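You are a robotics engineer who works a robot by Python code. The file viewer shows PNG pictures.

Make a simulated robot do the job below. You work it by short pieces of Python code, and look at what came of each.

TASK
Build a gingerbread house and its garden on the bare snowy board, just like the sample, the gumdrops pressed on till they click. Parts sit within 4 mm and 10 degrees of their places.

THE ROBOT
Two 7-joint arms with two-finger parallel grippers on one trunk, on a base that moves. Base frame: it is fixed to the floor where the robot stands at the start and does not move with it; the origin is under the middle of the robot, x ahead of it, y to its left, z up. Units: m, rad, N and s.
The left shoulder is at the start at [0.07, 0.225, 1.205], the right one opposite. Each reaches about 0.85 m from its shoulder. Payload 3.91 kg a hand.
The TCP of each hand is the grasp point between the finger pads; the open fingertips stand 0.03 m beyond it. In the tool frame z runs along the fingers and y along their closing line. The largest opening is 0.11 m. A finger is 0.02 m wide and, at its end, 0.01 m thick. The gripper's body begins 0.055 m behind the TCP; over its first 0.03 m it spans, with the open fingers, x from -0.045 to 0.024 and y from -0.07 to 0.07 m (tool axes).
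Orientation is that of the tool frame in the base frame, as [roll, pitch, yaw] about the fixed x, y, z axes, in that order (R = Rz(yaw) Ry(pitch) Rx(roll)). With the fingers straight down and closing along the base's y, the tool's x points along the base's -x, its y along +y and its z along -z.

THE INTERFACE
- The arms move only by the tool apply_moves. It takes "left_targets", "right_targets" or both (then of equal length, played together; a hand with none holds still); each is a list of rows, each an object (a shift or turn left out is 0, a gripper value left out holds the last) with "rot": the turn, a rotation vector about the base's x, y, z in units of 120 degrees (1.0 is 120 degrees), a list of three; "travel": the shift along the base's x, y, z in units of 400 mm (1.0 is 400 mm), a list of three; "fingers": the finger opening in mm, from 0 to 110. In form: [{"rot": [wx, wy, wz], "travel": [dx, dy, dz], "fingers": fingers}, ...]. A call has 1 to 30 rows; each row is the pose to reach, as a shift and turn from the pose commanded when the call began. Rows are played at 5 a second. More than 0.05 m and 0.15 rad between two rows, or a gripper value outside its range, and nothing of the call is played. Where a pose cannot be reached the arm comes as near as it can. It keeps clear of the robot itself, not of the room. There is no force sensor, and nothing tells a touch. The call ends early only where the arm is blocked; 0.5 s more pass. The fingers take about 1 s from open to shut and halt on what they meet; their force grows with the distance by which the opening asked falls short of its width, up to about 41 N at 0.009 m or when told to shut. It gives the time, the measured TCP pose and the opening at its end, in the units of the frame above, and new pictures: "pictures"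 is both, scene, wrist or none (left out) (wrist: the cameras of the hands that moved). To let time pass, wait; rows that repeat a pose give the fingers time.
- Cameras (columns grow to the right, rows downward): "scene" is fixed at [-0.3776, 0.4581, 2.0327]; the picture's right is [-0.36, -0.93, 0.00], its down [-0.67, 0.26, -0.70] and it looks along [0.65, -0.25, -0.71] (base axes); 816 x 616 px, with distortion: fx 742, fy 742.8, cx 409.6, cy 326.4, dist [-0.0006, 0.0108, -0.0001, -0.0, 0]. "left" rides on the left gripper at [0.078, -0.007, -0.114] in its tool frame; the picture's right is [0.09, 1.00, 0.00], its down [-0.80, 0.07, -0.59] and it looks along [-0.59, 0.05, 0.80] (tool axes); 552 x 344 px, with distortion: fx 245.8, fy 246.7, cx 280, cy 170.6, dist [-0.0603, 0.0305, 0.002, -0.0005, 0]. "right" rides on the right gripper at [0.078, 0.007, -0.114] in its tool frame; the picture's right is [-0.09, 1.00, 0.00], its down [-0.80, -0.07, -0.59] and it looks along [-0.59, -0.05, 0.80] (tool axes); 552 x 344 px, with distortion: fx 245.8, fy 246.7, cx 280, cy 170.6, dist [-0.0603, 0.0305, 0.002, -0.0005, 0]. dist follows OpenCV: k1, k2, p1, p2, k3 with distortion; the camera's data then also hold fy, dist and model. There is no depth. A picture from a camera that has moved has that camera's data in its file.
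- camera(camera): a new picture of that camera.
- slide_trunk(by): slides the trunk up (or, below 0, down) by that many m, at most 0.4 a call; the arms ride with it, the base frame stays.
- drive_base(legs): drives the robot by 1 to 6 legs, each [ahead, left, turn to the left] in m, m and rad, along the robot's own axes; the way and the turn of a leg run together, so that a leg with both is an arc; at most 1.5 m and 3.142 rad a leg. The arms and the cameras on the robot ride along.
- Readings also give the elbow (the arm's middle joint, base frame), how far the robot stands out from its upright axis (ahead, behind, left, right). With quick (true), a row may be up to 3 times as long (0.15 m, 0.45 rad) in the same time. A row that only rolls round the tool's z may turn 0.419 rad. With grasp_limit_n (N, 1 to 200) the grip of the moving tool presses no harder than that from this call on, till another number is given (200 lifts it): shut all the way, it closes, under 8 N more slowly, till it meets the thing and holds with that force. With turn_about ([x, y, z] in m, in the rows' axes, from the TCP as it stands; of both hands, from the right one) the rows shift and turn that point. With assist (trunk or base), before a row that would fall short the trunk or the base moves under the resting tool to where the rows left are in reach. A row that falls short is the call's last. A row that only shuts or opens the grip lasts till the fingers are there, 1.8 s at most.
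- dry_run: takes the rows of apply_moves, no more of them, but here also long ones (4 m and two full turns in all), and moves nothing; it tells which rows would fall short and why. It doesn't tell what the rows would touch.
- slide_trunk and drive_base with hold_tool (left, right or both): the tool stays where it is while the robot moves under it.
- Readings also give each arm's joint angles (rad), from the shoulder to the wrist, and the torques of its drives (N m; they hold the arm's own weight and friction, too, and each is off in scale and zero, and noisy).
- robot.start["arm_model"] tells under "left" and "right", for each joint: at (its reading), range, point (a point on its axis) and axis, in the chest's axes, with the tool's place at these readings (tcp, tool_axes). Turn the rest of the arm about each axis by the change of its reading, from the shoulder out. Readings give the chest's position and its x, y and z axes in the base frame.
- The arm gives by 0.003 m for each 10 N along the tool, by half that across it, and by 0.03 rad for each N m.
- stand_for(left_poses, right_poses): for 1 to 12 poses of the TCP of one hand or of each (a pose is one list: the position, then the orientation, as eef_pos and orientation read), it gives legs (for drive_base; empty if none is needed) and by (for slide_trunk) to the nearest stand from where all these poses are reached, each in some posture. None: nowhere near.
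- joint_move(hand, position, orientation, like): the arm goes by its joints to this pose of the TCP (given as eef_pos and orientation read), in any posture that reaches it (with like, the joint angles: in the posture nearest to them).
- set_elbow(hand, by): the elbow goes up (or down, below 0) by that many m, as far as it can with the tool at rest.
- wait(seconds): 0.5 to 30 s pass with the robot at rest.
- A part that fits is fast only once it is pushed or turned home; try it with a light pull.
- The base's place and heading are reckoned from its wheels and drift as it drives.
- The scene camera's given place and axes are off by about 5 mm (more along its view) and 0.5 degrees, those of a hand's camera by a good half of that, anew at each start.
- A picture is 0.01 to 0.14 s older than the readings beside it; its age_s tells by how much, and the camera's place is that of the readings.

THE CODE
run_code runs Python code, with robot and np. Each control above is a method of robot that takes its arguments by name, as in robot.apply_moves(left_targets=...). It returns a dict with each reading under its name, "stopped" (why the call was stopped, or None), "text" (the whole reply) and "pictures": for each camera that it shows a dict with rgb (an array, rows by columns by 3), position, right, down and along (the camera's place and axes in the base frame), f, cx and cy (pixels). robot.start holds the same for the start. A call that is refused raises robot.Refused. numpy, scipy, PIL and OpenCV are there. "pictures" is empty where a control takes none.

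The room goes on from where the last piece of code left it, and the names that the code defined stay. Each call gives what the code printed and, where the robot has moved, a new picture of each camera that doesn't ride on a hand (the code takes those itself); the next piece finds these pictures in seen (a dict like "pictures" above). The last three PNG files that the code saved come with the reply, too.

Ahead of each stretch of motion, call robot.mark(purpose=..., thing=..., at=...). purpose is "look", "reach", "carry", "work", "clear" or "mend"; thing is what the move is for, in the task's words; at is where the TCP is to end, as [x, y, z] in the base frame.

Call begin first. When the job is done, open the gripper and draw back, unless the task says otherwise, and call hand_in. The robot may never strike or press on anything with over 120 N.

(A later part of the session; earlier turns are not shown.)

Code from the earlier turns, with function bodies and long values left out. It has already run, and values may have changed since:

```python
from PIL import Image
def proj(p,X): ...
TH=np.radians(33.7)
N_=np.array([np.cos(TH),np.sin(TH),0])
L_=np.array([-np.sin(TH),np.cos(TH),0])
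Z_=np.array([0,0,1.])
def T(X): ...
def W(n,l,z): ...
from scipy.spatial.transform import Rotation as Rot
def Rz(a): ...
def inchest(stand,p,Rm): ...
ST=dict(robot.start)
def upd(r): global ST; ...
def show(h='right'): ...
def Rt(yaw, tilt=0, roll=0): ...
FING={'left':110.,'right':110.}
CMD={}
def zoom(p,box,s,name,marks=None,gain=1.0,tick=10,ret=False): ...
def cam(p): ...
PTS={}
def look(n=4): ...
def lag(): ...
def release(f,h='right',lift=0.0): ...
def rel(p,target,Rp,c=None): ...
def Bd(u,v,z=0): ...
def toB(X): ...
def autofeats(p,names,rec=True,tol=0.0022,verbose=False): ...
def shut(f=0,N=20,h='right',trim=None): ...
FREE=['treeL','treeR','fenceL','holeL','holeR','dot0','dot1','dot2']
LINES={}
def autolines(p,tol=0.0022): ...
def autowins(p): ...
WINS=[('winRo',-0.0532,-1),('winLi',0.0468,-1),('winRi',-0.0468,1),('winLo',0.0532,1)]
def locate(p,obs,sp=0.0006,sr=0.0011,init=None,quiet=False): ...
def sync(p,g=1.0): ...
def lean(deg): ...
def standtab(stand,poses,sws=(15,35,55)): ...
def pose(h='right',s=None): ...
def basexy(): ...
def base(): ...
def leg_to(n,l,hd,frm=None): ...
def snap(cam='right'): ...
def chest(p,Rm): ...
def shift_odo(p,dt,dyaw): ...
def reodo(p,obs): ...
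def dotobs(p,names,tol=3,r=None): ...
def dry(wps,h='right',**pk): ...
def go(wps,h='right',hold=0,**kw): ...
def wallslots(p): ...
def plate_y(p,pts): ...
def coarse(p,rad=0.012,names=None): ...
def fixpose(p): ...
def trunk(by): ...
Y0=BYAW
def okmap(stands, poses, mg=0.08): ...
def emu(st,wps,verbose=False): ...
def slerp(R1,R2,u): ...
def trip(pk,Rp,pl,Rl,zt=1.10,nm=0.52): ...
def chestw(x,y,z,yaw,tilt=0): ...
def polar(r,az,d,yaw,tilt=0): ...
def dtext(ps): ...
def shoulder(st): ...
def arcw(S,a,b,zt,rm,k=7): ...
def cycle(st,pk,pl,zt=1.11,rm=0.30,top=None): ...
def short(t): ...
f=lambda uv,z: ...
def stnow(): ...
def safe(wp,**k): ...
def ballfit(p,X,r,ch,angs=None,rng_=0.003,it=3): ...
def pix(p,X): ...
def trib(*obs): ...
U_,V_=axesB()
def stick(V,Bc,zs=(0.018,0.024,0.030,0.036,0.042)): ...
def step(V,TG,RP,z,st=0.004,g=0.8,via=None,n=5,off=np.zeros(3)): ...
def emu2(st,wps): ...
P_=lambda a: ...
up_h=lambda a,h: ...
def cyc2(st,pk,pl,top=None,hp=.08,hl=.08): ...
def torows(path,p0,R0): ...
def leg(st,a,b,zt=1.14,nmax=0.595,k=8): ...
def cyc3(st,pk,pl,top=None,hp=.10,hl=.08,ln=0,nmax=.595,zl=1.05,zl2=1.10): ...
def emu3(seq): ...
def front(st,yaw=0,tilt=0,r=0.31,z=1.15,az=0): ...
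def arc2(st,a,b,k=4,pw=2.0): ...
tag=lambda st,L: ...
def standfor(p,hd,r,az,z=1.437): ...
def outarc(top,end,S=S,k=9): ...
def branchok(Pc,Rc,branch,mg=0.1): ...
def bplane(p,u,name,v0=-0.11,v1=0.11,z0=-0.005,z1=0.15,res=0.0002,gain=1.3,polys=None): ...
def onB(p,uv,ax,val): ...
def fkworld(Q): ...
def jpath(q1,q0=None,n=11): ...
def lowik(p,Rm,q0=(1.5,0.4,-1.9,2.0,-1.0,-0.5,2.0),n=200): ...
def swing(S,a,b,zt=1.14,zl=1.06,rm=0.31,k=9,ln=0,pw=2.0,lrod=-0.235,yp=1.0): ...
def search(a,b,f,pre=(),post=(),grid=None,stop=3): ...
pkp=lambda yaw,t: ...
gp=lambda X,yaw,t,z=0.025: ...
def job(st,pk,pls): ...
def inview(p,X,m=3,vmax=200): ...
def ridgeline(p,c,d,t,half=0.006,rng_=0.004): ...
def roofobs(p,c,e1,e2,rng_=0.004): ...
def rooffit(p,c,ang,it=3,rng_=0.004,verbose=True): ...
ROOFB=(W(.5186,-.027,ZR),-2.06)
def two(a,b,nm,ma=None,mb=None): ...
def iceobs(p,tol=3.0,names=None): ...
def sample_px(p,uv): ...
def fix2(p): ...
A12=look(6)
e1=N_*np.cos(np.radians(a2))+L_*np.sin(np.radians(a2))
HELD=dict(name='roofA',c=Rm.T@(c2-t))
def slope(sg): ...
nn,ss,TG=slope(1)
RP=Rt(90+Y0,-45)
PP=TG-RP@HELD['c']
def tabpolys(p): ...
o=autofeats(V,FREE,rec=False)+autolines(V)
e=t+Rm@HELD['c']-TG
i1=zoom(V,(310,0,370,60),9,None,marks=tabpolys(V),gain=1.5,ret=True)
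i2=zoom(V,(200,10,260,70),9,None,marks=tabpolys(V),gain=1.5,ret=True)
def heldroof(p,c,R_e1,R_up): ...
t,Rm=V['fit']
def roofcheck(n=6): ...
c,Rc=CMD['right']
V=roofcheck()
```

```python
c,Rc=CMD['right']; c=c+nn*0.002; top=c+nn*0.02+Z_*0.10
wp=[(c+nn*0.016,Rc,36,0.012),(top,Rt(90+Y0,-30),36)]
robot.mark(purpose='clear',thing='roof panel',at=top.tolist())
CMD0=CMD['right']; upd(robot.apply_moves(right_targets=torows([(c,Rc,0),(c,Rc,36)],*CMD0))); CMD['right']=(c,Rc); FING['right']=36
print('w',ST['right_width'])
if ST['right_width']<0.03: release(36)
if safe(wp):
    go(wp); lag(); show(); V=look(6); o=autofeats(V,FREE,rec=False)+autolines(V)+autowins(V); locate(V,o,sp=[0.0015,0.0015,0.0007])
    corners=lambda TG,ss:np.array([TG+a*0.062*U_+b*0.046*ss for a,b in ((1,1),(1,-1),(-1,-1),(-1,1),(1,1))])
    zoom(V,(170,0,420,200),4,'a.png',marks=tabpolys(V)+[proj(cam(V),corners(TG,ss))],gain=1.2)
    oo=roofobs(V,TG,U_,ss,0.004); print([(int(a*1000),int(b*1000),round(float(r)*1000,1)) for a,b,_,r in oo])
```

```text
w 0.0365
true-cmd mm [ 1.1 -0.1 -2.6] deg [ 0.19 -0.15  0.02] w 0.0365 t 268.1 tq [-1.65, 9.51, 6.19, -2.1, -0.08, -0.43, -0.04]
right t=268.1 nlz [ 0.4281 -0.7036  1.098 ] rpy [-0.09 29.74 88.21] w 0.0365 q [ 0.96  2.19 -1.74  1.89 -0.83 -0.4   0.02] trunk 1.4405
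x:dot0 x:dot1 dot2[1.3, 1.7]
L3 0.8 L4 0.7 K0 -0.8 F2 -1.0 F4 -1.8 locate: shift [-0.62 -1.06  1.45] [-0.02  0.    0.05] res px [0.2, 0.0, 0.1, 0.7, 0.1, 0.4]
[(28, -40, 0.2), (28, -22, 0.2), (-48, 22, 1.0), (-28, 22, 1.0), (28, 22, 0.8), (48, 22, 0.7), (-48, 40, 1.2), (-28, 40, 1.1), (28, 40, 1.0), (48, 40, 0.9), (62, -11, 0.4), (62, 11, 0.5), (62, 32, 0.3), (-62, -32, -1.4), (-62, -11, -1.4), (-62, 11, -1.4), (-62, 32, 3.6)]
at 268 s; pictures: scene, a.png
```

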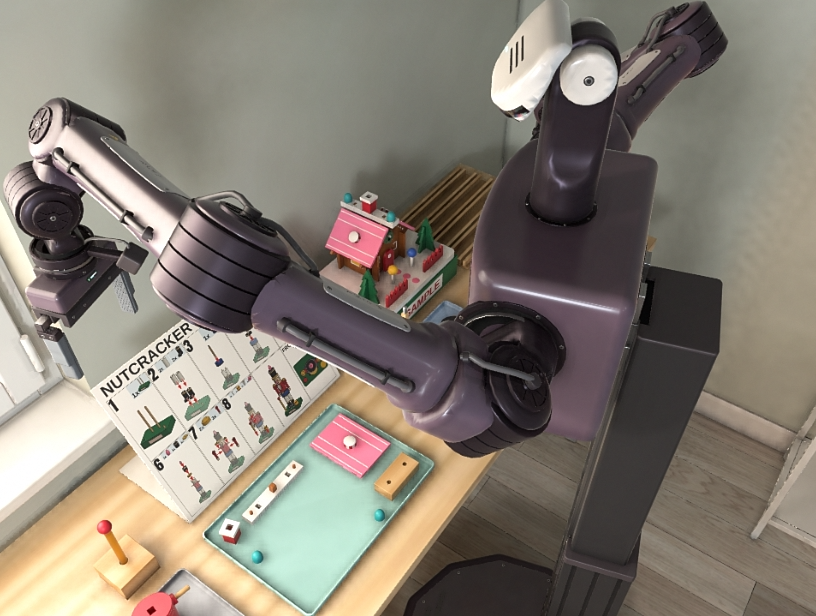

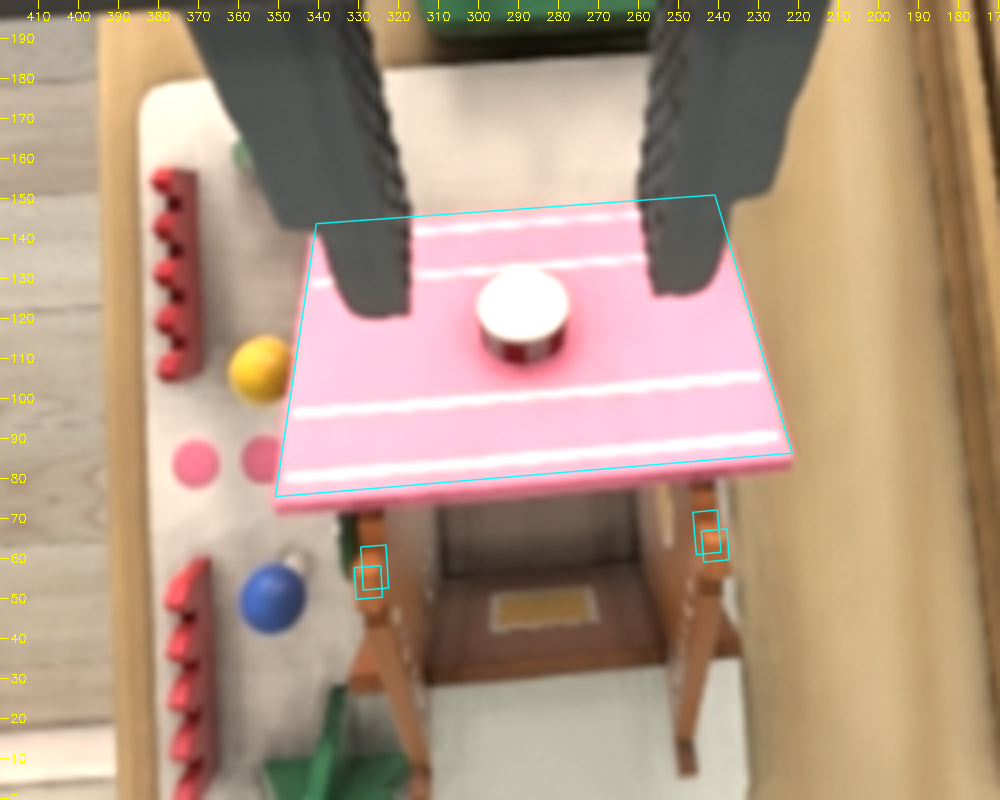

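```python
VL=V
def roofgrip(c,yaw,t):
    "low fingertip corner 2 mm over the roof, on the peppermint's axis"
    Rm=Rt(yaw,t); return c+Z_*0.002-Rm@np.array([0.008*np.sign(t),0,0.03])+Z_*0.002*abs(np.sin(np.radians(t))),Rm
nn,ss,TG=slope(-1); st=stnow(); S=shoulder(st)
for tl in (-45,-50,-55):
    GB,RB_=roofgrip(ROOFB[0],88,tl); cB=RB_.T@(ROOFB[0]-GB); RP=Rt(90+Y0,tl+45); PP=TG-RP@cB
    a=(CMD['right'][0],90+Y0,-30); b=(GB+Z_*0.12,88,tl+10); e=(PP+nn*0.014+Z_*0.12,90+Y0,tl+40)
    for ln in (12,22):
        seq=tag(st,swing(S,a,b,zl=1.09,zt=1.125,ln=ln,k=8)+[P_(b),(GB,RB_),P_(b)]+swing(S,b,e,zl=1.12,zt=1.135,ln=5,k=8)+[P_(e),(PP+nn*0.014+Z_*0.02,RP),(PP,RP)])
        print(tl,ln,len(seq),short(emu3(seq)))
```

```text
-45 12 22 10,11,21,22 the arm would me 0.107 m 
-45 22 22 10,11,21,22 the arm would me 0.106 m 
-50 12 22 9,10,11 joint 5 at its e 0.011 m 
-50 22 22 9,10,11 joint 5 at its e 0.011 m 
-55 12 22 9,10,11 the arm would me 0.026 m 
-55 22 22 9,10,11 joint 5 at its e 0.023 m
at 268 s; pictures: scene
```

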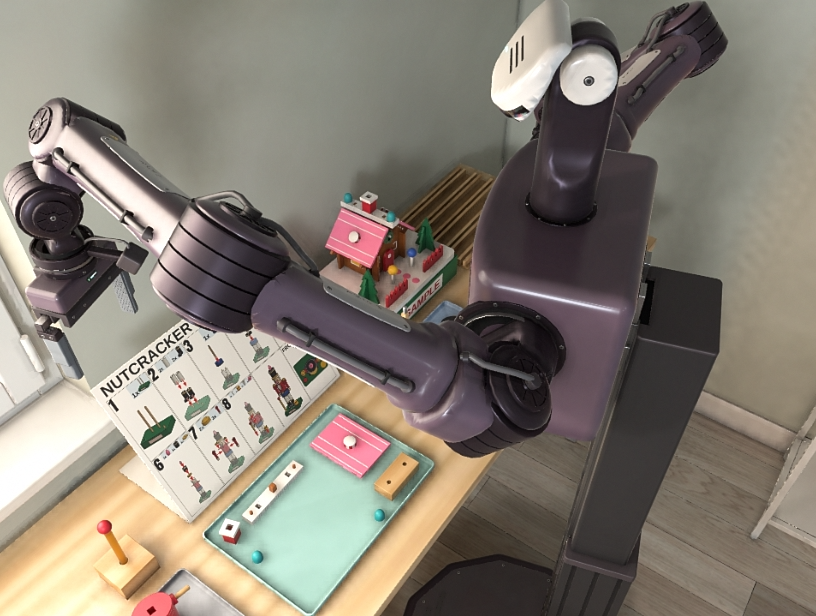

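```python
def restand(x,sa,sb):
    "pose x=(pos,yaw,tilt) held at stand sa: where it is at stand sb"
    pc,_=inchest(sa,x[0],np.eye(3)); Rb=Rz(TH+np.radians(sb[2])); return (W(sb[0],sb[1],sb[3])+Rb@(pc+[0.006,0,0]),x[1]+sb[2]-sa[2],x[2])
for tl in (0,-15):
  for s2 in [(.16,-.19,15.7,1.437),(.16,-.24,15.7,1.437),(.16,-.29,15.7,1.437)]:
    GB,RB_=roofgrip(ROOFB[0],88,tl); cB=RB_.T@(ROOFB[0]-GB); RP=Rt(90+Y0,tl+45); PP=TG-RP@cB
    a=(CMD['right'][0],90+Y0,-30); b=(GB+Z_*0.13,88,tl); e=(PP+nn*0.014+Z_*0.125,90+Y0,tl+30); e0=restand(e,s2,st)
    seq=tag(st,swing(S,a,b,zl=1.09,zt=1.125,ln=15,k=8)+[P_(b),(GB,RB_),P_(b)]+swing(S,b,e0,zl=1.12,zt=1.135,ln=5,k=8))+tag(s2,[P_(e),(PP+nn*0.014+Z_*0.02,RP),(PP,RP)])
    print(tl,s2,len(seq),short(emu3(seq)))
```

```text
0 (0.16, -0.19, 15.7, 1.437) 22 21,22 the arm is stret 0.047 m 
0 (0.16, -0.24, 15.7, 1.437) 22 21,22 joint 3 at its e 0.039 m 
0 (0.16, -0.29, 15.7, 1.437) 22 21,22 joint 3 at its e 0.01 m a
-15 (0.16, -0.19, 15.7, 1.437) 22 21,22 joint 3 at its e 0.029 m 
-15 (0.16, -0.24, 15.7, 1.437) 22 22 joint 3 at its e 0.02 m a
-15 (0.16, -0.29, 15.7, 1.437) 22 OK
at 268 s; pictures: scene
```

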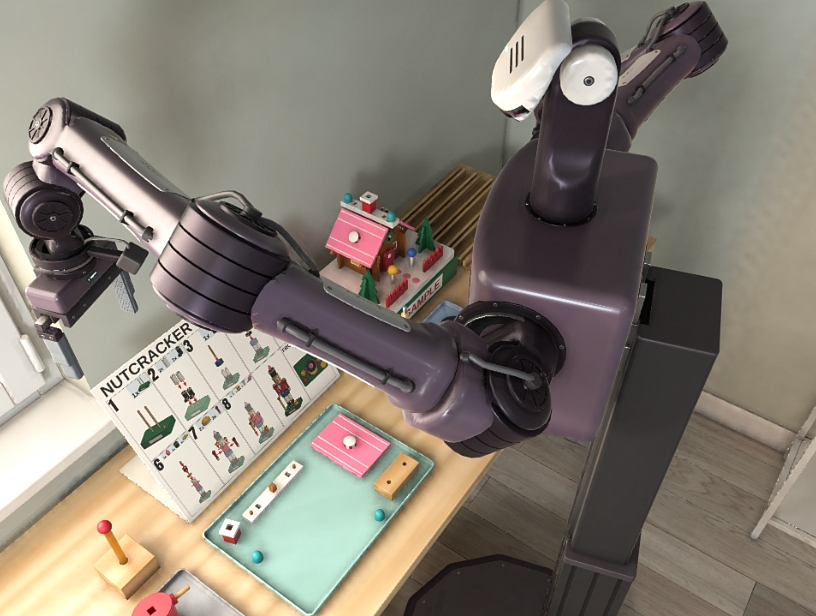

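```python
for tl in (-10,-22,-30):
  for s2 in [(.16,-.16,15.7,1.437),(.16,-.20,15.7,1.437),(.16,-.24,15.7,1.437)]:
    GB,RB_=roofgrip(ROOFB[0],88,tl); cB=RB_.T@(ROOFB[0]-GB); RP=Rt(90+Y0,tl+45); PP=TG-RP@cB
    a=(CMD['right'][0],90+Y0,-30); b=(GB+Z_*0.13,88,tl*0.7); e=(PP+nn*0.014+Z_*0.13,90+Y0,tl+45); e0=restand(e,s2,st); s3=s2[:3]+(1.337,)
    seq=tag(st,swing(S,a,b,zl=1.09,zt=1.125,ln=15,k=8)+[P_(b),(GB,RB_),P_(b)]+swing(S,b,e0,zl=1.12,zt=1.135,ln=5,k=8))+tag(s2,[P_(e)])+tag(s3,[(PP+nn*0.014+Z_*0.006,RP),(PP-nn*0.01,RP)])
    print(tl,s2,len(seq),short(emu3(seq)))
```

```text
-10 (0.16, -0.16, 15.7, 1.437) 22 20,21 the arm is stret 0.004 m 
-10 (0.16, -0.2, 15.7, 1.437) 22 OK
-10 (0.16, -0.24, 15.7, 1.437) 22 OK
-22 (0.16, -0.16, 15.7, 1.437) 22 OK
-22 (0.16, -0.2, 15.7, 1.437) 22 OK
-22 (0.16, -0.24, 15.7, 1.437) 22 OK
-30 (0.16, -0.16, 15.7, 1.437) 22 OK
-30 (0.16, -0.2, 15.7, 1.437) 22 OK
-30 (0.16, -0.24, 15.7, 1.437) 22 OK
at 268 s; pictures: scene
```

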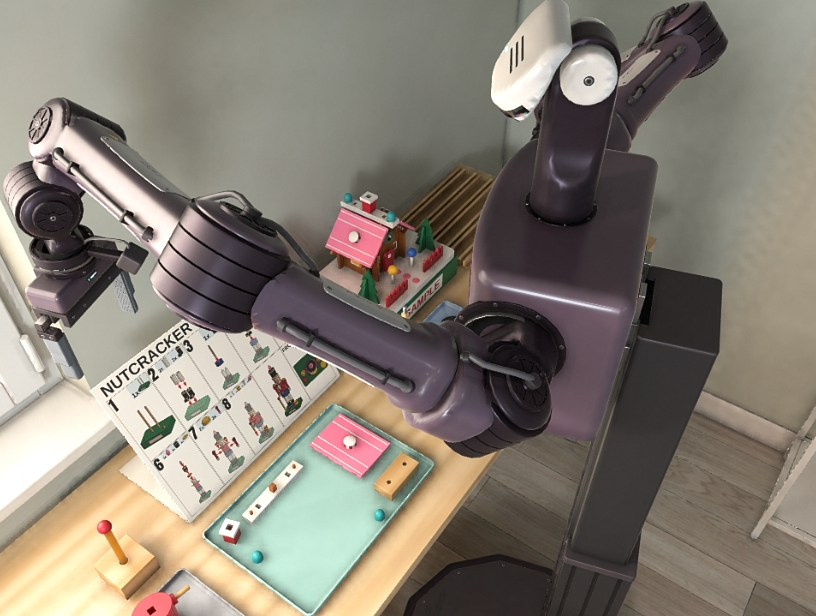

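```python
for tl in (-32,-36,-40):
  for s2 in [st,(st[0],st[1]-0.04,st[2],st[3])]:
    GB,RB_=roofgrip(ROOFB[0],88,tl); cB=RB_.T@(ROOFB[0]-GB); RP=Rt(90+Y0,tl+45); PP=TG-RP@cB
    a=(CMD['right'][0],90+Y0,-30); b=(GB+Z_*0.13,88,tl*0.6); e=(PP+nn*0.014+Z_*0.13,90+Y0,tl+45); e0=restand(e,s2,st); s3=s2[:3]+(1.327,)
    seq=tag(st,swing(S,a,b,zl=1.09,zt=1.125,ln=15,k=8)+[P_(b),(GB,RB_),P_(b)]+swing(S,b,e0,zl=1.12,zt=1.135,ln=5,k=8))+tag(s2,[P_(e)])+tag(s3,[(PP+nn*0.014+Z_*0.006,RP),(PP-nn*0.005,RP)])
    print(tl,np.round(s2,3),len(seq),short(emu3(seq)))
```

```text
-32 [ 0.15  -0.071 15.407  1.44 ] 22 20,21,22 the arm is stret 0.016 m 
-32 [ 0.15  -0.111 15.407  1.44 ] 22 OK
-36 [ 0.15  -0.071 15.407  1.44 ] 22 10 the arm would me 0.03 m a
-36 [ 0.15  -0.111 15.407  1.44 ] 22 10 the arm would me 0.03 m a
-40 [ 0.15  -0.071 15.407  1.44 ] 22 10,11 the arm would me 0.051 m 
-40 [ 0.15  -0.111 15.407  1.44 ] 22 10,11 the arm would me 0.051 m
at 268 s; pictures: scene
```

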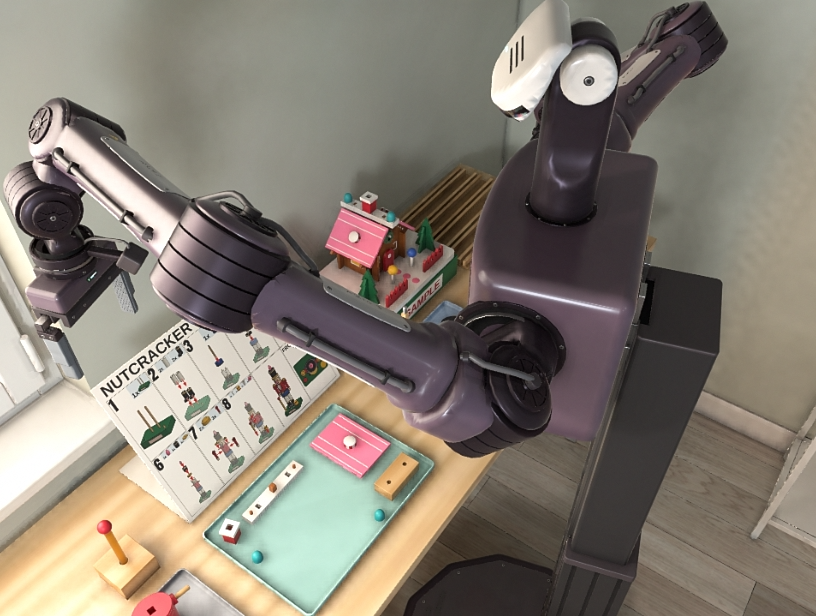

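```python
tl=-25
GB,RB_=roofgrip(ROOFB[0],90+ROOFB[1],tl)
a=(CMD['right'][0],90+Y0,-30); b=(GB+Z_*0.13,88,-15)
grid=[dict(zl=zl,ln=ln,rm=0.31,zt=1.125) for ln in (15,8,22) for zl in (1.10,1.08)]
good=search(a,b,36,post=[(GB+Z_*0.045,RB_,36),(GB+Z_*0.02,RB_,36,0.015),(GB,RB_,36)],grid=grid,stop=1)
wp=good[0][1][:-1]
for w in wp: print(np.round(T(w[0]),3),np.round(T(w[1][:,2]),2))
if safe(wp):
    robot.mark(purpose='reach',thing='roof panel',at=GB.tolist())
    go(wp); lag(); show(); A13=look(6); m=zoom(A13,(130,0,440,210),4,'a.png')
    cB_,aB=rooffit(A13,*ROOFB,rng_=0.006); print(T(cB_-ROOFB[0])*1000,aB-ROOFB[1])
```

```text
{'zl': 1.1, 'ln': 15, 'rm': 0.31, 'zt': 1.125} 22 OK
[ 0.49  -0.625  1.1  ] [ 0.03 -0.42 -0.91]
[ 0.533 -0.548  1.1  ] [ 0.09 -0.33 -0.94]
[ 0.56  -0.474  1.1  ] [ 0.15 -0.24 -0.96]
[ 0.577 -0.404  1.104] [ 0.21 -0.15 -0.97]
[ 0.586 -0.338  1.118] [ 0.24 -0.07 -0.97]
[ 0.588 -0.274  1.125] [ 0.26 -0.   -0.97]
[ 0.585 -0.211  1.125] [ 0.24  0.03 -0.97]
[ 0.573 -0.147  1.113] [ 0.18  0.01 -0.98]
[ 0.551 -0.084  1.071] [ 0.09 -0.08 -0.99]
[ 0.519 -0.022  1.03 ] [-0.01 -0.26 -0.97]
[ 0.519 -0.022  0.945] [-0.02 -0.42 -0.91]
[ 0.519 -0.022  0.92 ] [-0.02 -0.42 -0.91]
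true-cmd mm [-1.3 -1.1  0.2] deg [-0.23  0.03  0.34] w 0.0365 t 273.5 tq [15.22, -1.53, 5.22, -0.32, -0.77, 0.03, -0.05]
right t=273.5 nlz [ 0.5179 -0.0228  0.9196] rpy [-0.03 25.15 88.32] w 0.0365 q [ 1.31 -0.2  -2.31  1.17 -1.28  0.08  1.75] trunk 1.4385
roof [ 0.5195 -0.0282  0.8663] ang -2.13 [(-48, -40, 0.0), (-28, -40, 0.0), (28, -40, 0.1), (48, -40, 0.0), (-48, -22, -0.1), (-28, -22, -0.0), (28, -22, -0.0), (48, -22, -0.1), (62, -32, 0.1), (62, -11, 0.1), (62, 11, 0.1), (-62, -32, -0.0), (-62, -11, -0.1), (-62, 11, -0.1)]
[ 0.871  -1.2039  0.    ] -0.06883465290379442
at 274 s; pictures: scene, a.png
```

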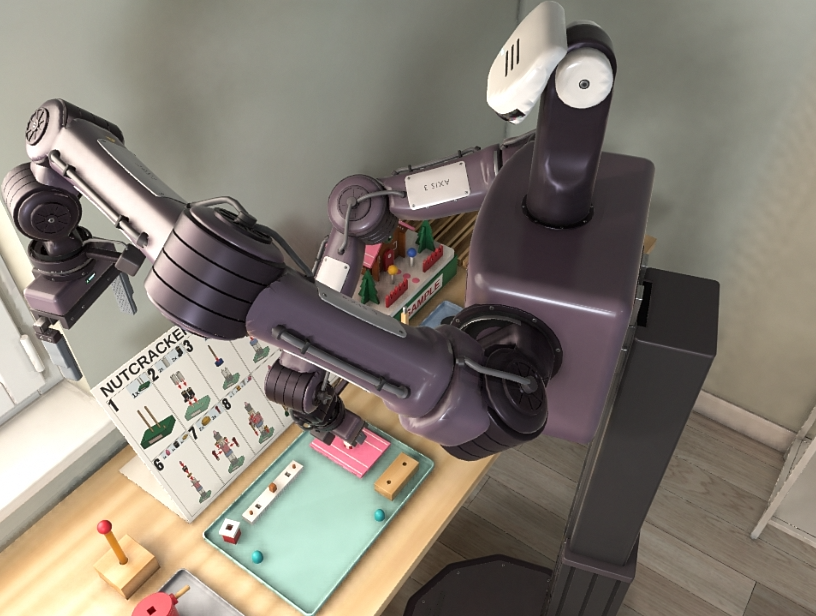

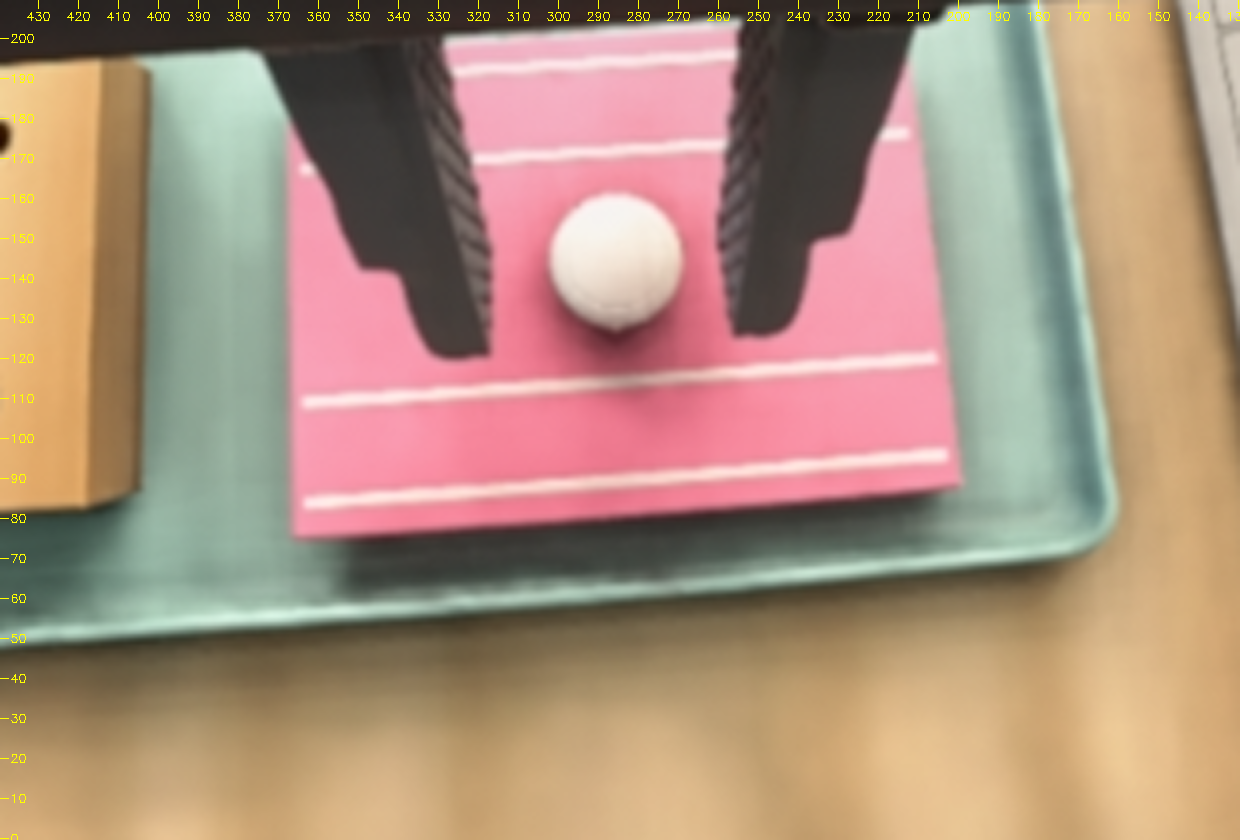

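```python
GB,RB_=roofgrip(cB_,90+aB,tl); A13['fit']=A13['tcp']; sync(A13,0.7)
if safe([(GB,RB_,30,0.008)]):
    go([(GB,RB_,30,0.008)]); shut(0,35); lag(); A14=look(6); m=zoom(A14,(130,0,440,210),4,'a.png')
    c2,a2=rooffit(A14,cB_,aB); t,Rm=A14['tcp']
    e1=N_*np.cos(np.radians(a2))+L_*np.sin(np.radians(a2)); print('centre in tool',Rm.T@(c2-t),'e1',Rm.T@e1,'up',Rm.T@Z_)
    HELD=dict(name='roofB',c=Rm.T@(c2-t),e1=Rm.T@e1,up=Rm.T@Z_)
    RP=np.c_[U_,np.cross(nn,U_),nn]@np.c_[HELD['e1'],np.cross(HELD['up'],HELD['e1']),HELD['up']].T
    print(np.degrees(Rot.from_matrix(RP@Rt(90+Y0,20).T).as_rotvec()))
```

```text
shut: w 0.0226
true-cmd mm [ 0.6 -0.8  0. ] deg [-0.13 -0.07 -0.06] w 0.0226 t 275.6 tq [14.7, -2.7, 5.2, -0.3, -0.35, 0.2, -0.09]
roof [ 0.5203 -0.0276  0.8663] ang -2.12 [(-48, -40, 0.1), (-28, -40, 0.1), (28, -40, 0.0), (48, -40, 0.1), (-48, -22, -0.0), (-28, -22, 0.0), (28, -22, -0.0), (48, -22, -0.1), (-48, 22, -0.1), (62, -32, 0.1), (62, -11, 0.1), (62, 11, 0.2), (-62, -32, -0.1), (-62, -11, -0.1), (-62, 11, -0.1), (-62, 32, -0.1)]
centre in tool [-0.0106 -0.0001  0.032 ] e1 [-0.0017 -1.      0.0006] up [ 0.4246 -0.0013 -0.9054]
[-0.1046 -0.0662 -0.1019]
at 276 s; pictures: scene, a.png
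```

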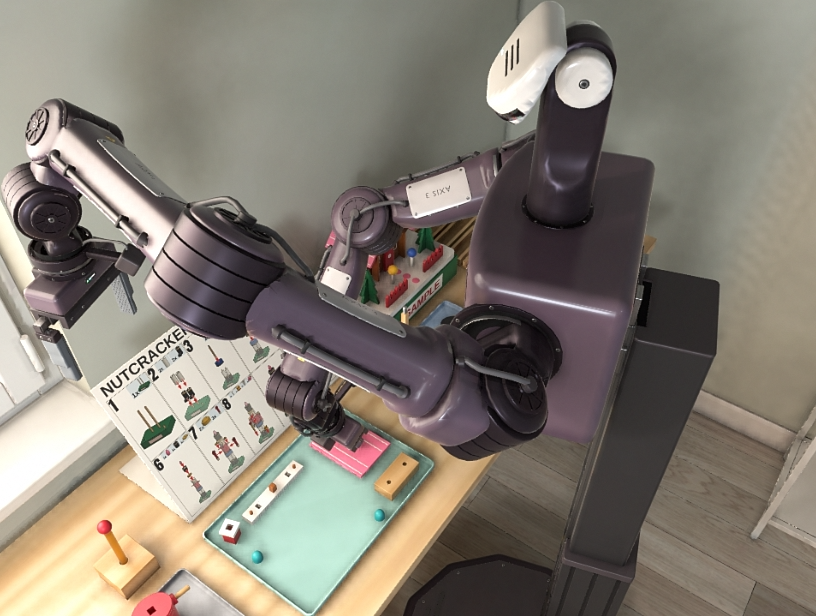

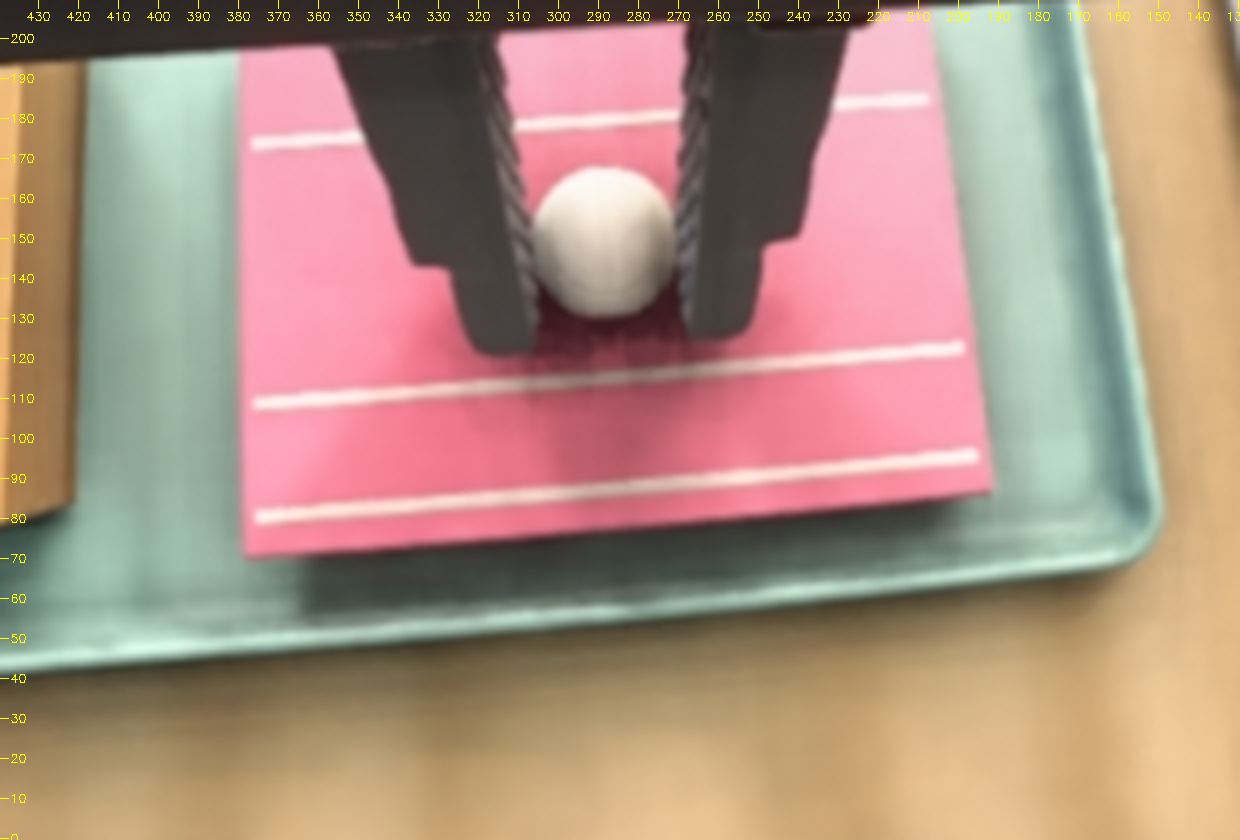

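```python
RP=Rt(90+Y0,20); PP=TG-RP@HELD['c']; st=stnow(); s2=(0.155,-0.18,st[2],st[3])
G,Rg=CMD['right']; a=(G+Z_*0.13,88,-15); e=(PP+nn*0.014+Z_*0.125,90+Y0,20); e0=restand(e,s2,st); print(np.round(T(e0[0]),3),e0[1:])
pre=[(G+[0,0,0.022],Rg,None,0.015),(a[0],Rt(a[1],a[2]),None)]
grid=[dict(zl=zl,ln=ln,rm=0.31,zt=1.14) for ln in (5,12,0) for zl in (1.125,1.11)]
good=search(a,e0,None,pre=pre,grid=grid,stop=1)
wp=good[0][1]
for w in wp: print(np.round(T(w[0]),3),np.round(T(w[1][:,2]),2))
robot.mark(purpose='carry',thing='roof panel',at=PP.tolist())
go(wp); lag(); show()
upd(robot.drive_base(legs=[leg_to(*s2[:3])])); print(np.round(stnow(),3))
V=look(6); CMD['right']=V['tcp']; show(); m=zoom(V,(90,0,480,215),3,'a.png',gain=1.1)
```

```text
[ 0.418 -0.764  1.123] (np.float64(88.24), 20)
{'zl': 1.125, 'ln': 5, 'rm': 0.31, 'zt': 1.14} 24 OK
[ 0.52  -0.023  0.922] [-0.02 -0.42 -0.91]
[ 0.52  -0.023  1.03 ] [-0.01 -0.26 -0.97]
[ 0.552 -0.087  1.08 ] [ 0.03 -0.12 -0.99]
[ 0.574 -0.152  1.13 ] [ 0.06 -0.03 -1.  ]
[ 0.586 -0.217  1.14 ] [ 0.08  0.   -1.  ]
[ 0.588 -0.282  1.14 ] [ 0.09 -0.   -1.  ]
[ 0.586 -0.348  1.135] [ 0.08 -0.01 -1.  ]
[ 0.579 -0.418  1.126] [ 0.07  0.01 -1.  ]
[ 0.564 -0.495  1.125] [ 0.05  0.05 -1.  ]
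[ 0.536 -0.58   1.125] [ 0.03  0.12 -0.99]
[ 0.489 -0.671  1.124] [ 0.02  0.22 -0.98]
[ 0.418 -0.764  1.123] [ 0.01  0.34 -0.94]
true-cmd mm [ 0.9 -2.9  0. ] deg [-0.22  0.01 -0.22] w 0.0226 t 280.9 tq [-0.54, 16.77, 2.49, -5.86, -0.21, 0.29, 0.0]
right t=280.9 nlz [ 0.4177 -0.7667  1.123 ] rpy [ -0.03 -19.77  88.03] w 0.0226 q [ 0.72  1.78 -1.72  0.75 -1.19  1.08 -0.7 ] trunk 1.4375
[ 0.156 -0.184 15.235  1.437]
right t=282.8 nlz [ 0.4216 -0.8778  1.1214] rpy [  0.03 -20.17  88.09] w 0.0226 q [ 0.71  1.77 -1.72  0.74 -1.19  1.1  -0.7 ] trunk 1.437
at 283 s; pictures: scene, a.png
```

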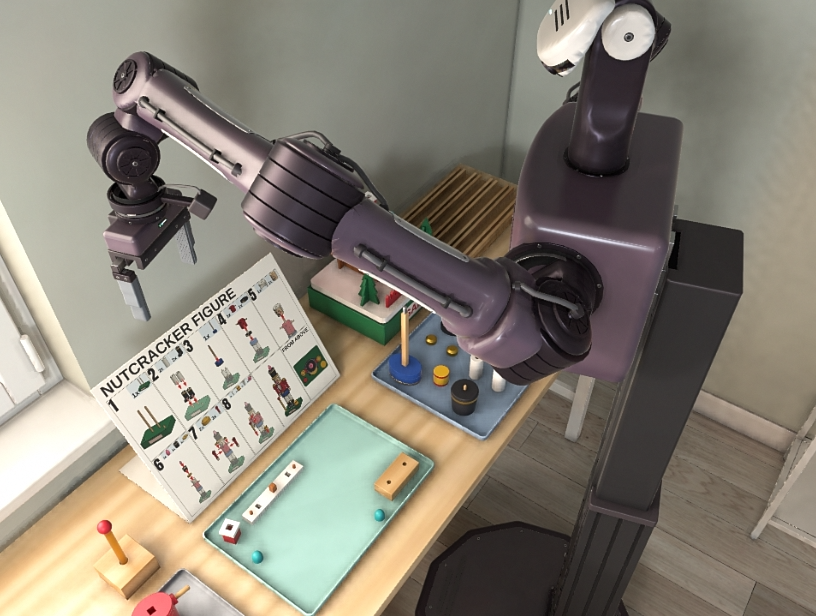

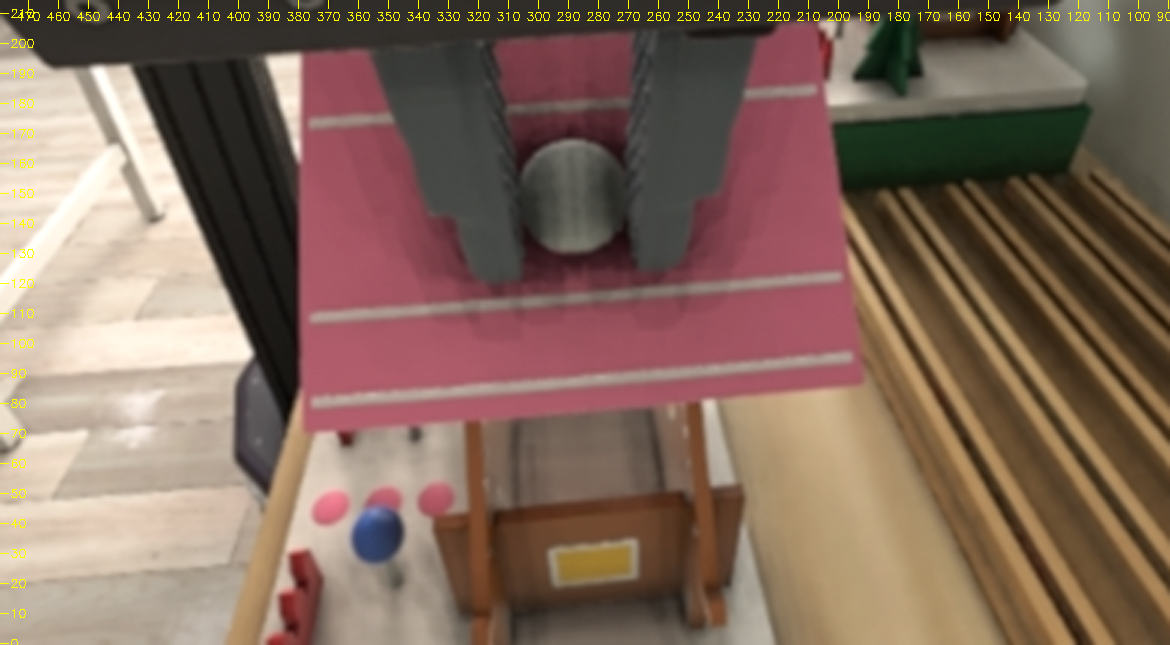

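```python
print(WINS, LINES.keys())
o=[(PTS['dot2'],np.array(m(331,507)),0.7),(Bd(0,WINS[0][1] if WINS[0][1]<0 else WINS[1][1],0.0344),np.array(m(594,563)),0.7),(PTS['dot0'],np.array(m(436,498)),1)]
print(WINS)
locate(V,o,sp=[0.01,0.01,0.0006],sr=[0.0011,0.0011,0.008])
o=autofeats(V,FREE,rec=False)+autolines(V)+autowins(V); locate(V,o,sp=[0.01,0.01,0.0006],sr=[0.0011,0.0011,0.008])
t,Rm=V['fit']; e=t+Rm@HELD['c']-TG; print(toB(TG+e)-toB(TG))
def hookpolys(p,sg):
    out=[]
    for u0,v0 in ((-0.040,-0.0011),(0.040,0.0002)):
        pr=[(0.012,0.127),(0.0788,0.060),(0.0845,0.0657),(0.090,0.060)]
        for du in (-0.003,0.003): out.append(proj(cam(p),np.array([Bd(u0+du,v0+sg*a,z) for a,z in pr])))
    return out
zoom(V,(220,0,400,90),6,'a.png',marks=hookpolys(V,-1),gain=1.4)
heldroof(V,HELD['c'],HELD['e1'],HELD['up'])
```

```text
[('winRo', -0.0532, -1), ('winLi', 0.0468, -1), ('winRi', -0.0468, 1), ('winLo', 0.0532, 1)] dict_keys(['R0', 'L0', 'R1', 'L1', 'R2', 'L2', 'R3', 'L3', 'R4', 'L4', 'F0', 'K0', 'F1', 'K1', 'F2', 'K2', 'F3', 'K3', 'F4', 'K4'])
[('winRo', -0.0532, -1), ('winLi', 0.0468, -1), ('winRi', -0.0468, 1), ('winLo', 0.0532, 1)]
locate: shift [ 0.72 -1.45 -0.02] [-0.  -0.   0.1] res px [0.1, 0.2, 0.3]
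x:dot0 x:dot1 dot2[-0.5, -0.1]
K1 0.3 F2 0.5 locate: shift [ 0.47 -1.87 -0.24] [-0.   -0.   -0.24] res px [0.1, 0.2, 0.1]
[ 0.0008 -0.017   0.1331]
[(-48, -40, 0.1), (-28, -40, 0.1), (28, -40, -0.0), (48, -40, -0.0), (-48, -22, -0.0), (-28, -22, -0.0), (28, -22, -0.1), (48, -22, -0.1), (62, -32, -0.2), (62, -11, -0.2), (62, 11, 0.1), (-62, -32, -0.2), (-62, -11, -0.2), (-62, 11, 0.0), (-62, 32, 0.5)]
at 283 s; pictures: a.png
```

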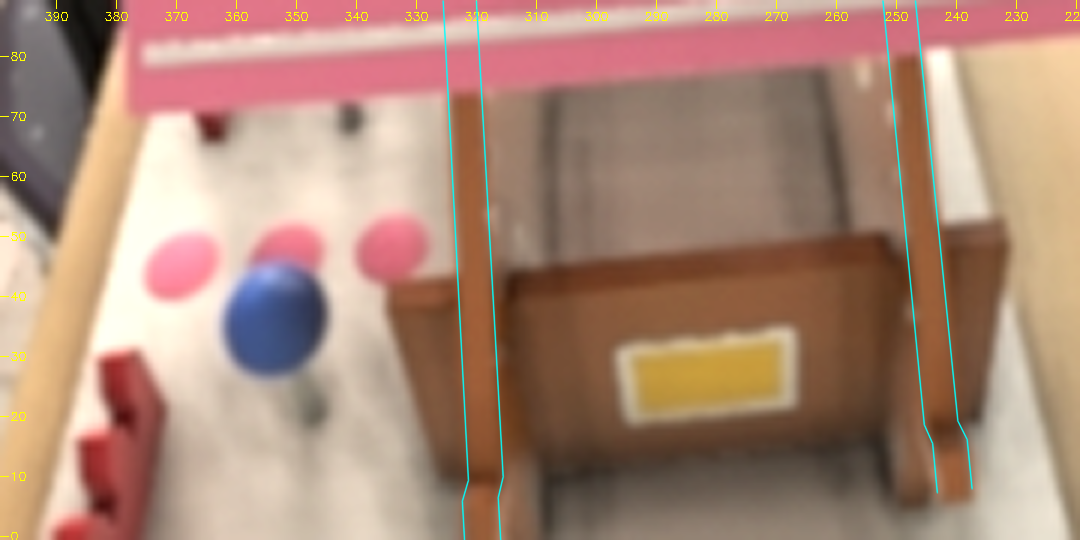

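```python
fit=V['fit']; shift_odo(V,fit[0]-V['tcp'][0],0.0); V['fit']=fit
trunk(-0.09)
wp=[(PP+nn*0.013+Z_*0.016,RP,None,0.015),(PP+nn*0.012+Z_*0.004,RP,None,0.008)]
print(short(dry(wp+[(PP-nn*0.003,RP,None)])[1]))
if safe(wp):
    go(wp); lag(); show(); V=roofcheck(); zoom(V,(170,0,420,110),4,'a.png',marks=hookpolys(V,-1),gain=1.4)
```

```text
OK
true-cmd mm [-0.6  4.1  0.7] deg [ 0.09 -0.13 -0.16] w 0.0226 t 286.5 tq [-1.31, 12.81, 3.06, -6.0, -0.3, 0.32, -0.02]
right t=286.5 nlz [ 0.4219 -0.8676  1.0016] rpy [ -0.09 -20.05  88.09] w 0.0226 q [ 0.92  1.79 -1.91  0.83 -1.07  1.02 -0.58] trunk 1.3465
x:dot0 x:dot1 x:dot2
K1 0.6 F2 -0.0 2
locate: shift [-0.39  0.01 -0.34] [-0. -0. -0.] res px [0.1, 0.1]
u,s,n [-0.99  6.01 12.23] deg [ 0.08 -0.13 -0.16]
at 286 s; pictures: scene, a.png
```

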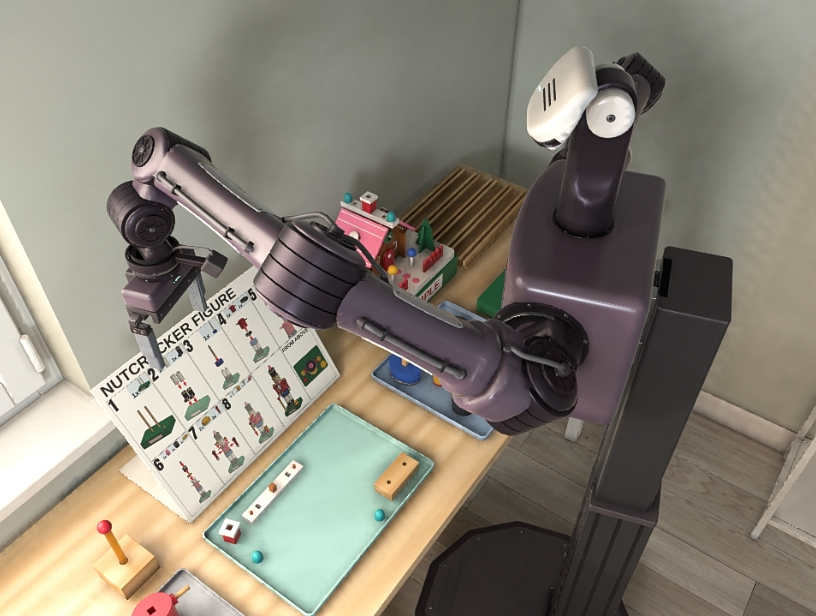

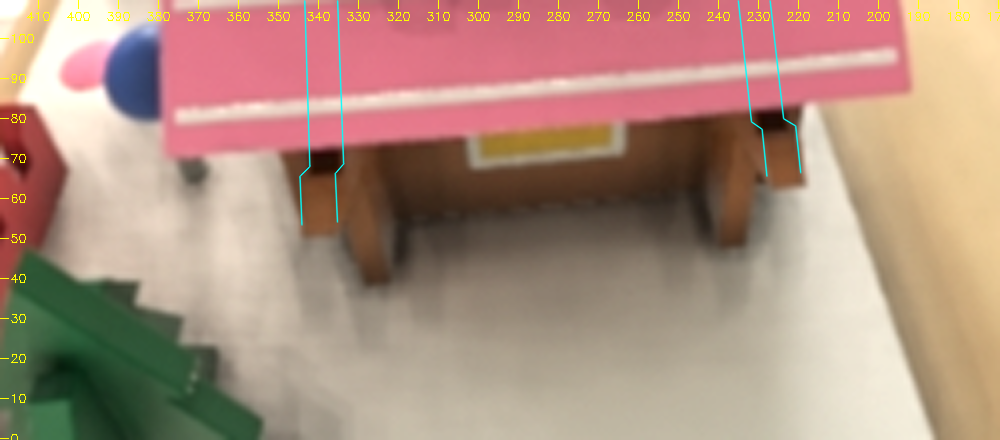

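```python
c,Rc=CMD['right']; v=U_*0.0009-ss*0.0040
go([(c+v-nn*0.002,Rc,None,0.003),(c+v-nn*0.009,Rc,None,0.003)]); lag()
V=roofcheck(); zoom(V,(190,30,400,120),5,'a.png',marks=hookpolys(V,-1),gain=1.5); heldroof(V,HELD['c'],HELD['e1'],HELD['up'])
```

```text
true-cmd mm [-0.7  3.4  0.7] deg [ 0.04 -0.07 -0.15] w 0.0226 t 287.7 tq [-1.08, 12.37, 3.27, -5.15, -0.3, 0.3, 0.01]
x:dot0 x:dot1 x:dot2
K1 -0.3 F2 0.1 2
locate: shift [ 0.21 -0.01  0.08] [ 0. -0.  0.] res px [0.0, 0.0]
u,s,n [0.39 1.83 3.96] deg [ 0.04 -0.07 -0.15]
[(-48, -40, 0.1), (-28, -40, 0.1), (28, -40, -0.1), (48, -40, 0.0), (-48, -22, 0.0), (-28, -22, -0.0), (28, -22, -0.2), (48, -22, -0.2), (62, -32, -0.4), (62, -11, -0.4), (62, 11, -0.4), (-62, -32, -0.1), (-62, -11, 0.1), (-62, 11, -0.1), (-62, 32, 0.5)]
at 288 s; pictures: scene, a.png
```

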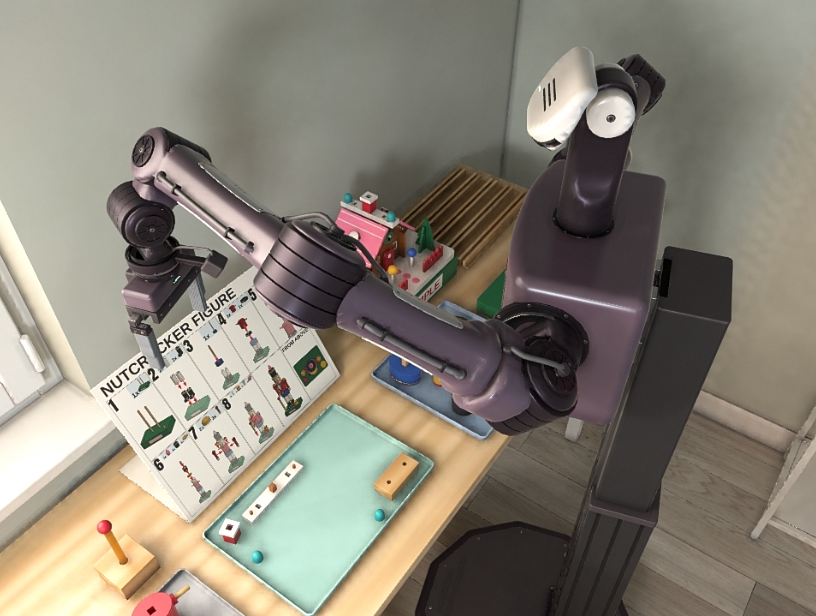

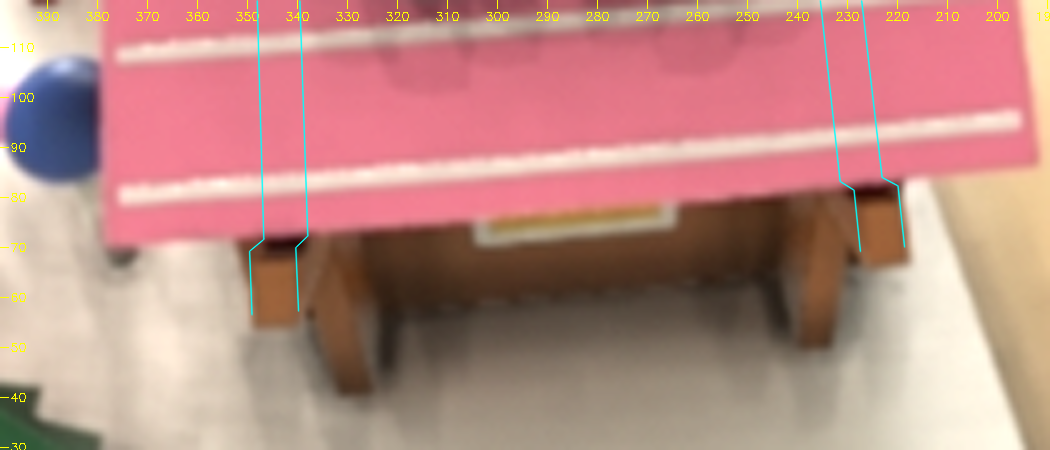

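```python
c,Rc=CMD['right']
go([(c-nn*0.0025-ss*0.0010,Rc,None,0.002),(c-nn*0.0040-ss*0.0019,Rc,None,0.001)]); lag()
V=roofcheck(); zoom(V,(190,30,400,120),5,'a.png',marks=hookpolys(V,-1),gain=1.5); heldroof(V,HELD['c'],HELD['e1'],HELD['up'])
```

```text
true-cmd mm [-2.3  1.9  3.2] deg [ 0.04 -0.01 -0.21] w 0.0226 t 288.9 tq [0.06, 9.77, 2.48, -2.45, -0.44, 0.28, 0.05]
x:dot0 x:dot1 x:dot2
K1 -0.6 F2 0.7 2
locate: shift [ 0.63 -0.02 -0.05] [ 0. -0. -0.] res px [0.0, 0.0]
u,s,n [-0.79  0.46  2.81] deg [ 0.04 -0.02 -0.21]
[(-48, -40, 0.2), (-28, -40, 0.1), (28, -40, -0.1), (48, -40, -0.1), (-48, -22, 0.1), (-28, -22, 0.1), (28, -22, -0.2), (48, -22, -0.3), (62, -32, -0.5), (62, -11, -0.5), (62, 11, -0.5), (-62, -32, -0.4), (-62, -11, 0.0), (-62, 11, -0.7), (-62, 32, 0.4)]
at 289 s; pictures: scene, a.png
```

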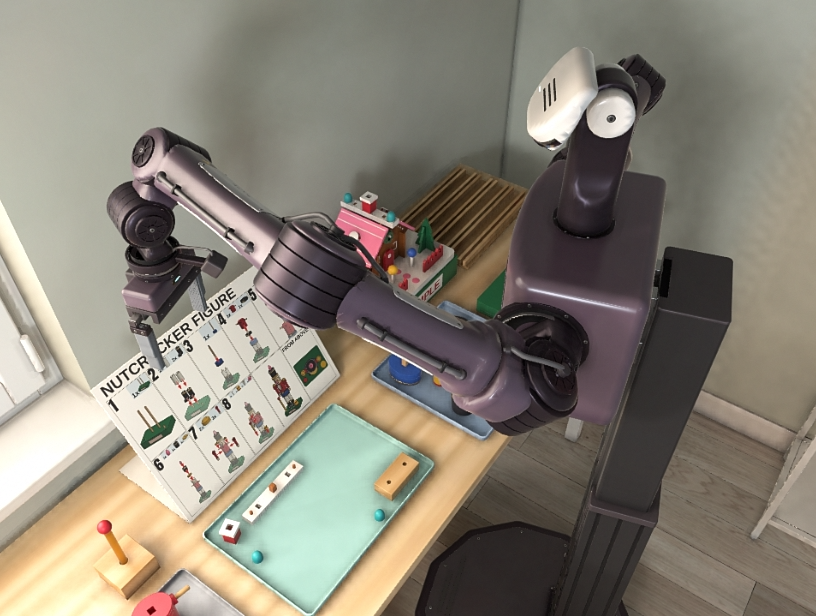

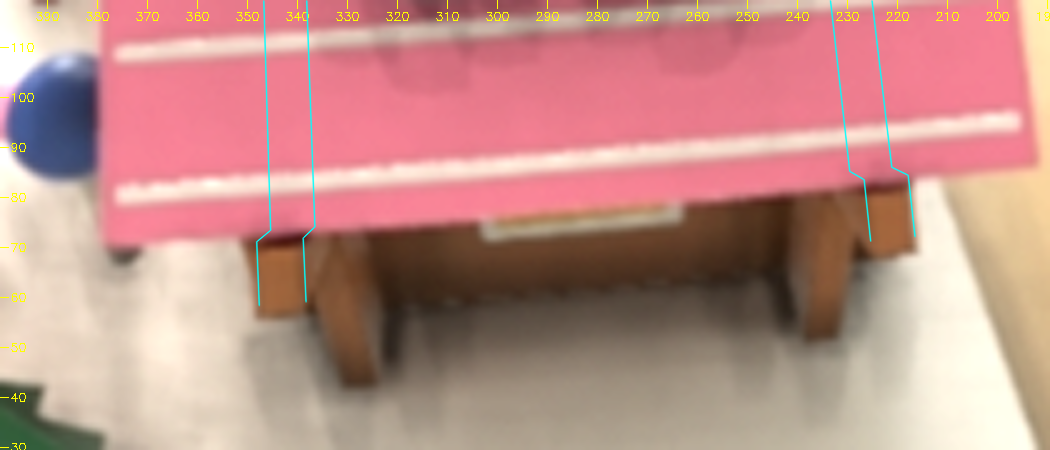

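```python
c,Rc=CMD['right']; c=c+nn*0.0025
robot.mark(purpose='clear',thing='roof panel',at=(c+nn*0.018+Z_*0.11).tolist())
CMD0=CMD['right']; upd(robot.apply_moves(right_targets=torows([(c,Rc,0),(c,Rc,36)],*CMD0))); CMD['right']=(c,Rc); FING['right']=36
print('w',ST['right_width']); VR0=look(6)
wp=[(c+nn*0.012+Z_*0.008,Rc,36,0.012),(c+nn*0.012+Z_*0.025,Rc,36)]
if safe(wp):
    go(wp); trunk(0.09); lag(); show(); V=look(8); o=autofeats(V,FREE,rec=False)+autolines(V)+autowins(V); locate(V,o,sp=[0.0015,0.0015,0.0007])
    zoom(V,(170,0,420,200),4,'a.png',marks=tabpolys(V)+hookpolys(V,-1)+[proj(cam(V),corners(TG,ss))],gain=1.2)
    oo=roofobs(V,TG,U_,ss,0.004); print([(int(a*1000),int(b*1000),round(float(r)*1000,1)) for a,b,_,r in oo])
    zoom(VR0,(190,30,400,120),5,'b.png',gain=1.5)
```

```text
w 0.0368
true-cmd mm [-0.6  5.4  0.4] deg [ 0.13  0.04 -0.24] w 0.0368 t 293.0 tq [-0.57, 14.74, 3.15, -5.74, -0.36, 0.3, -0.09]
right t=293.0 nlz [ 0.4217 -0.8706  1.1128] rpy [  0.03 -20.23  87.92] w 0.0368 q [ 0.81  1.79 -1.79  0.78 -1.17  1.05 -0.67] trunk 1.4378
x:dot0 x:dot1 dot2[0.1, -0.9]
L0 -0.3 L3 -1.8 F2 0.1 locate: shift [0.02 0.78 0.12] [0.01 0.   0.  ] res px [0.0, 0.2, 0.3, 0.1]
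[(-28, -40, 0.1), (28, -40, 0.3), (48, -40, 0.3), (-48, -22, 0.1), (-28, -22, 0.2), (28, -22, 0.3), (48, -22, 0.4), (-48, 22, 0.3), (-28, 22, 0.5), (28, 22, 0.5), (48, 22, 0.6), (-48, 40, 0.4), (-28, 40, 0.5), (28, 40, 0.6), (48, 40, 0.6), (62, -32, 0.0), (62, -11, -0.1), (62, 11, -0.1), (62, 32, -0.2), (-62, -32, -0.9), (-62, -11, -0.8), (-62, 11, -0.8), (-62, 32, -1.2)]
at 293 s; pictures: scene, a.png, b.png
```

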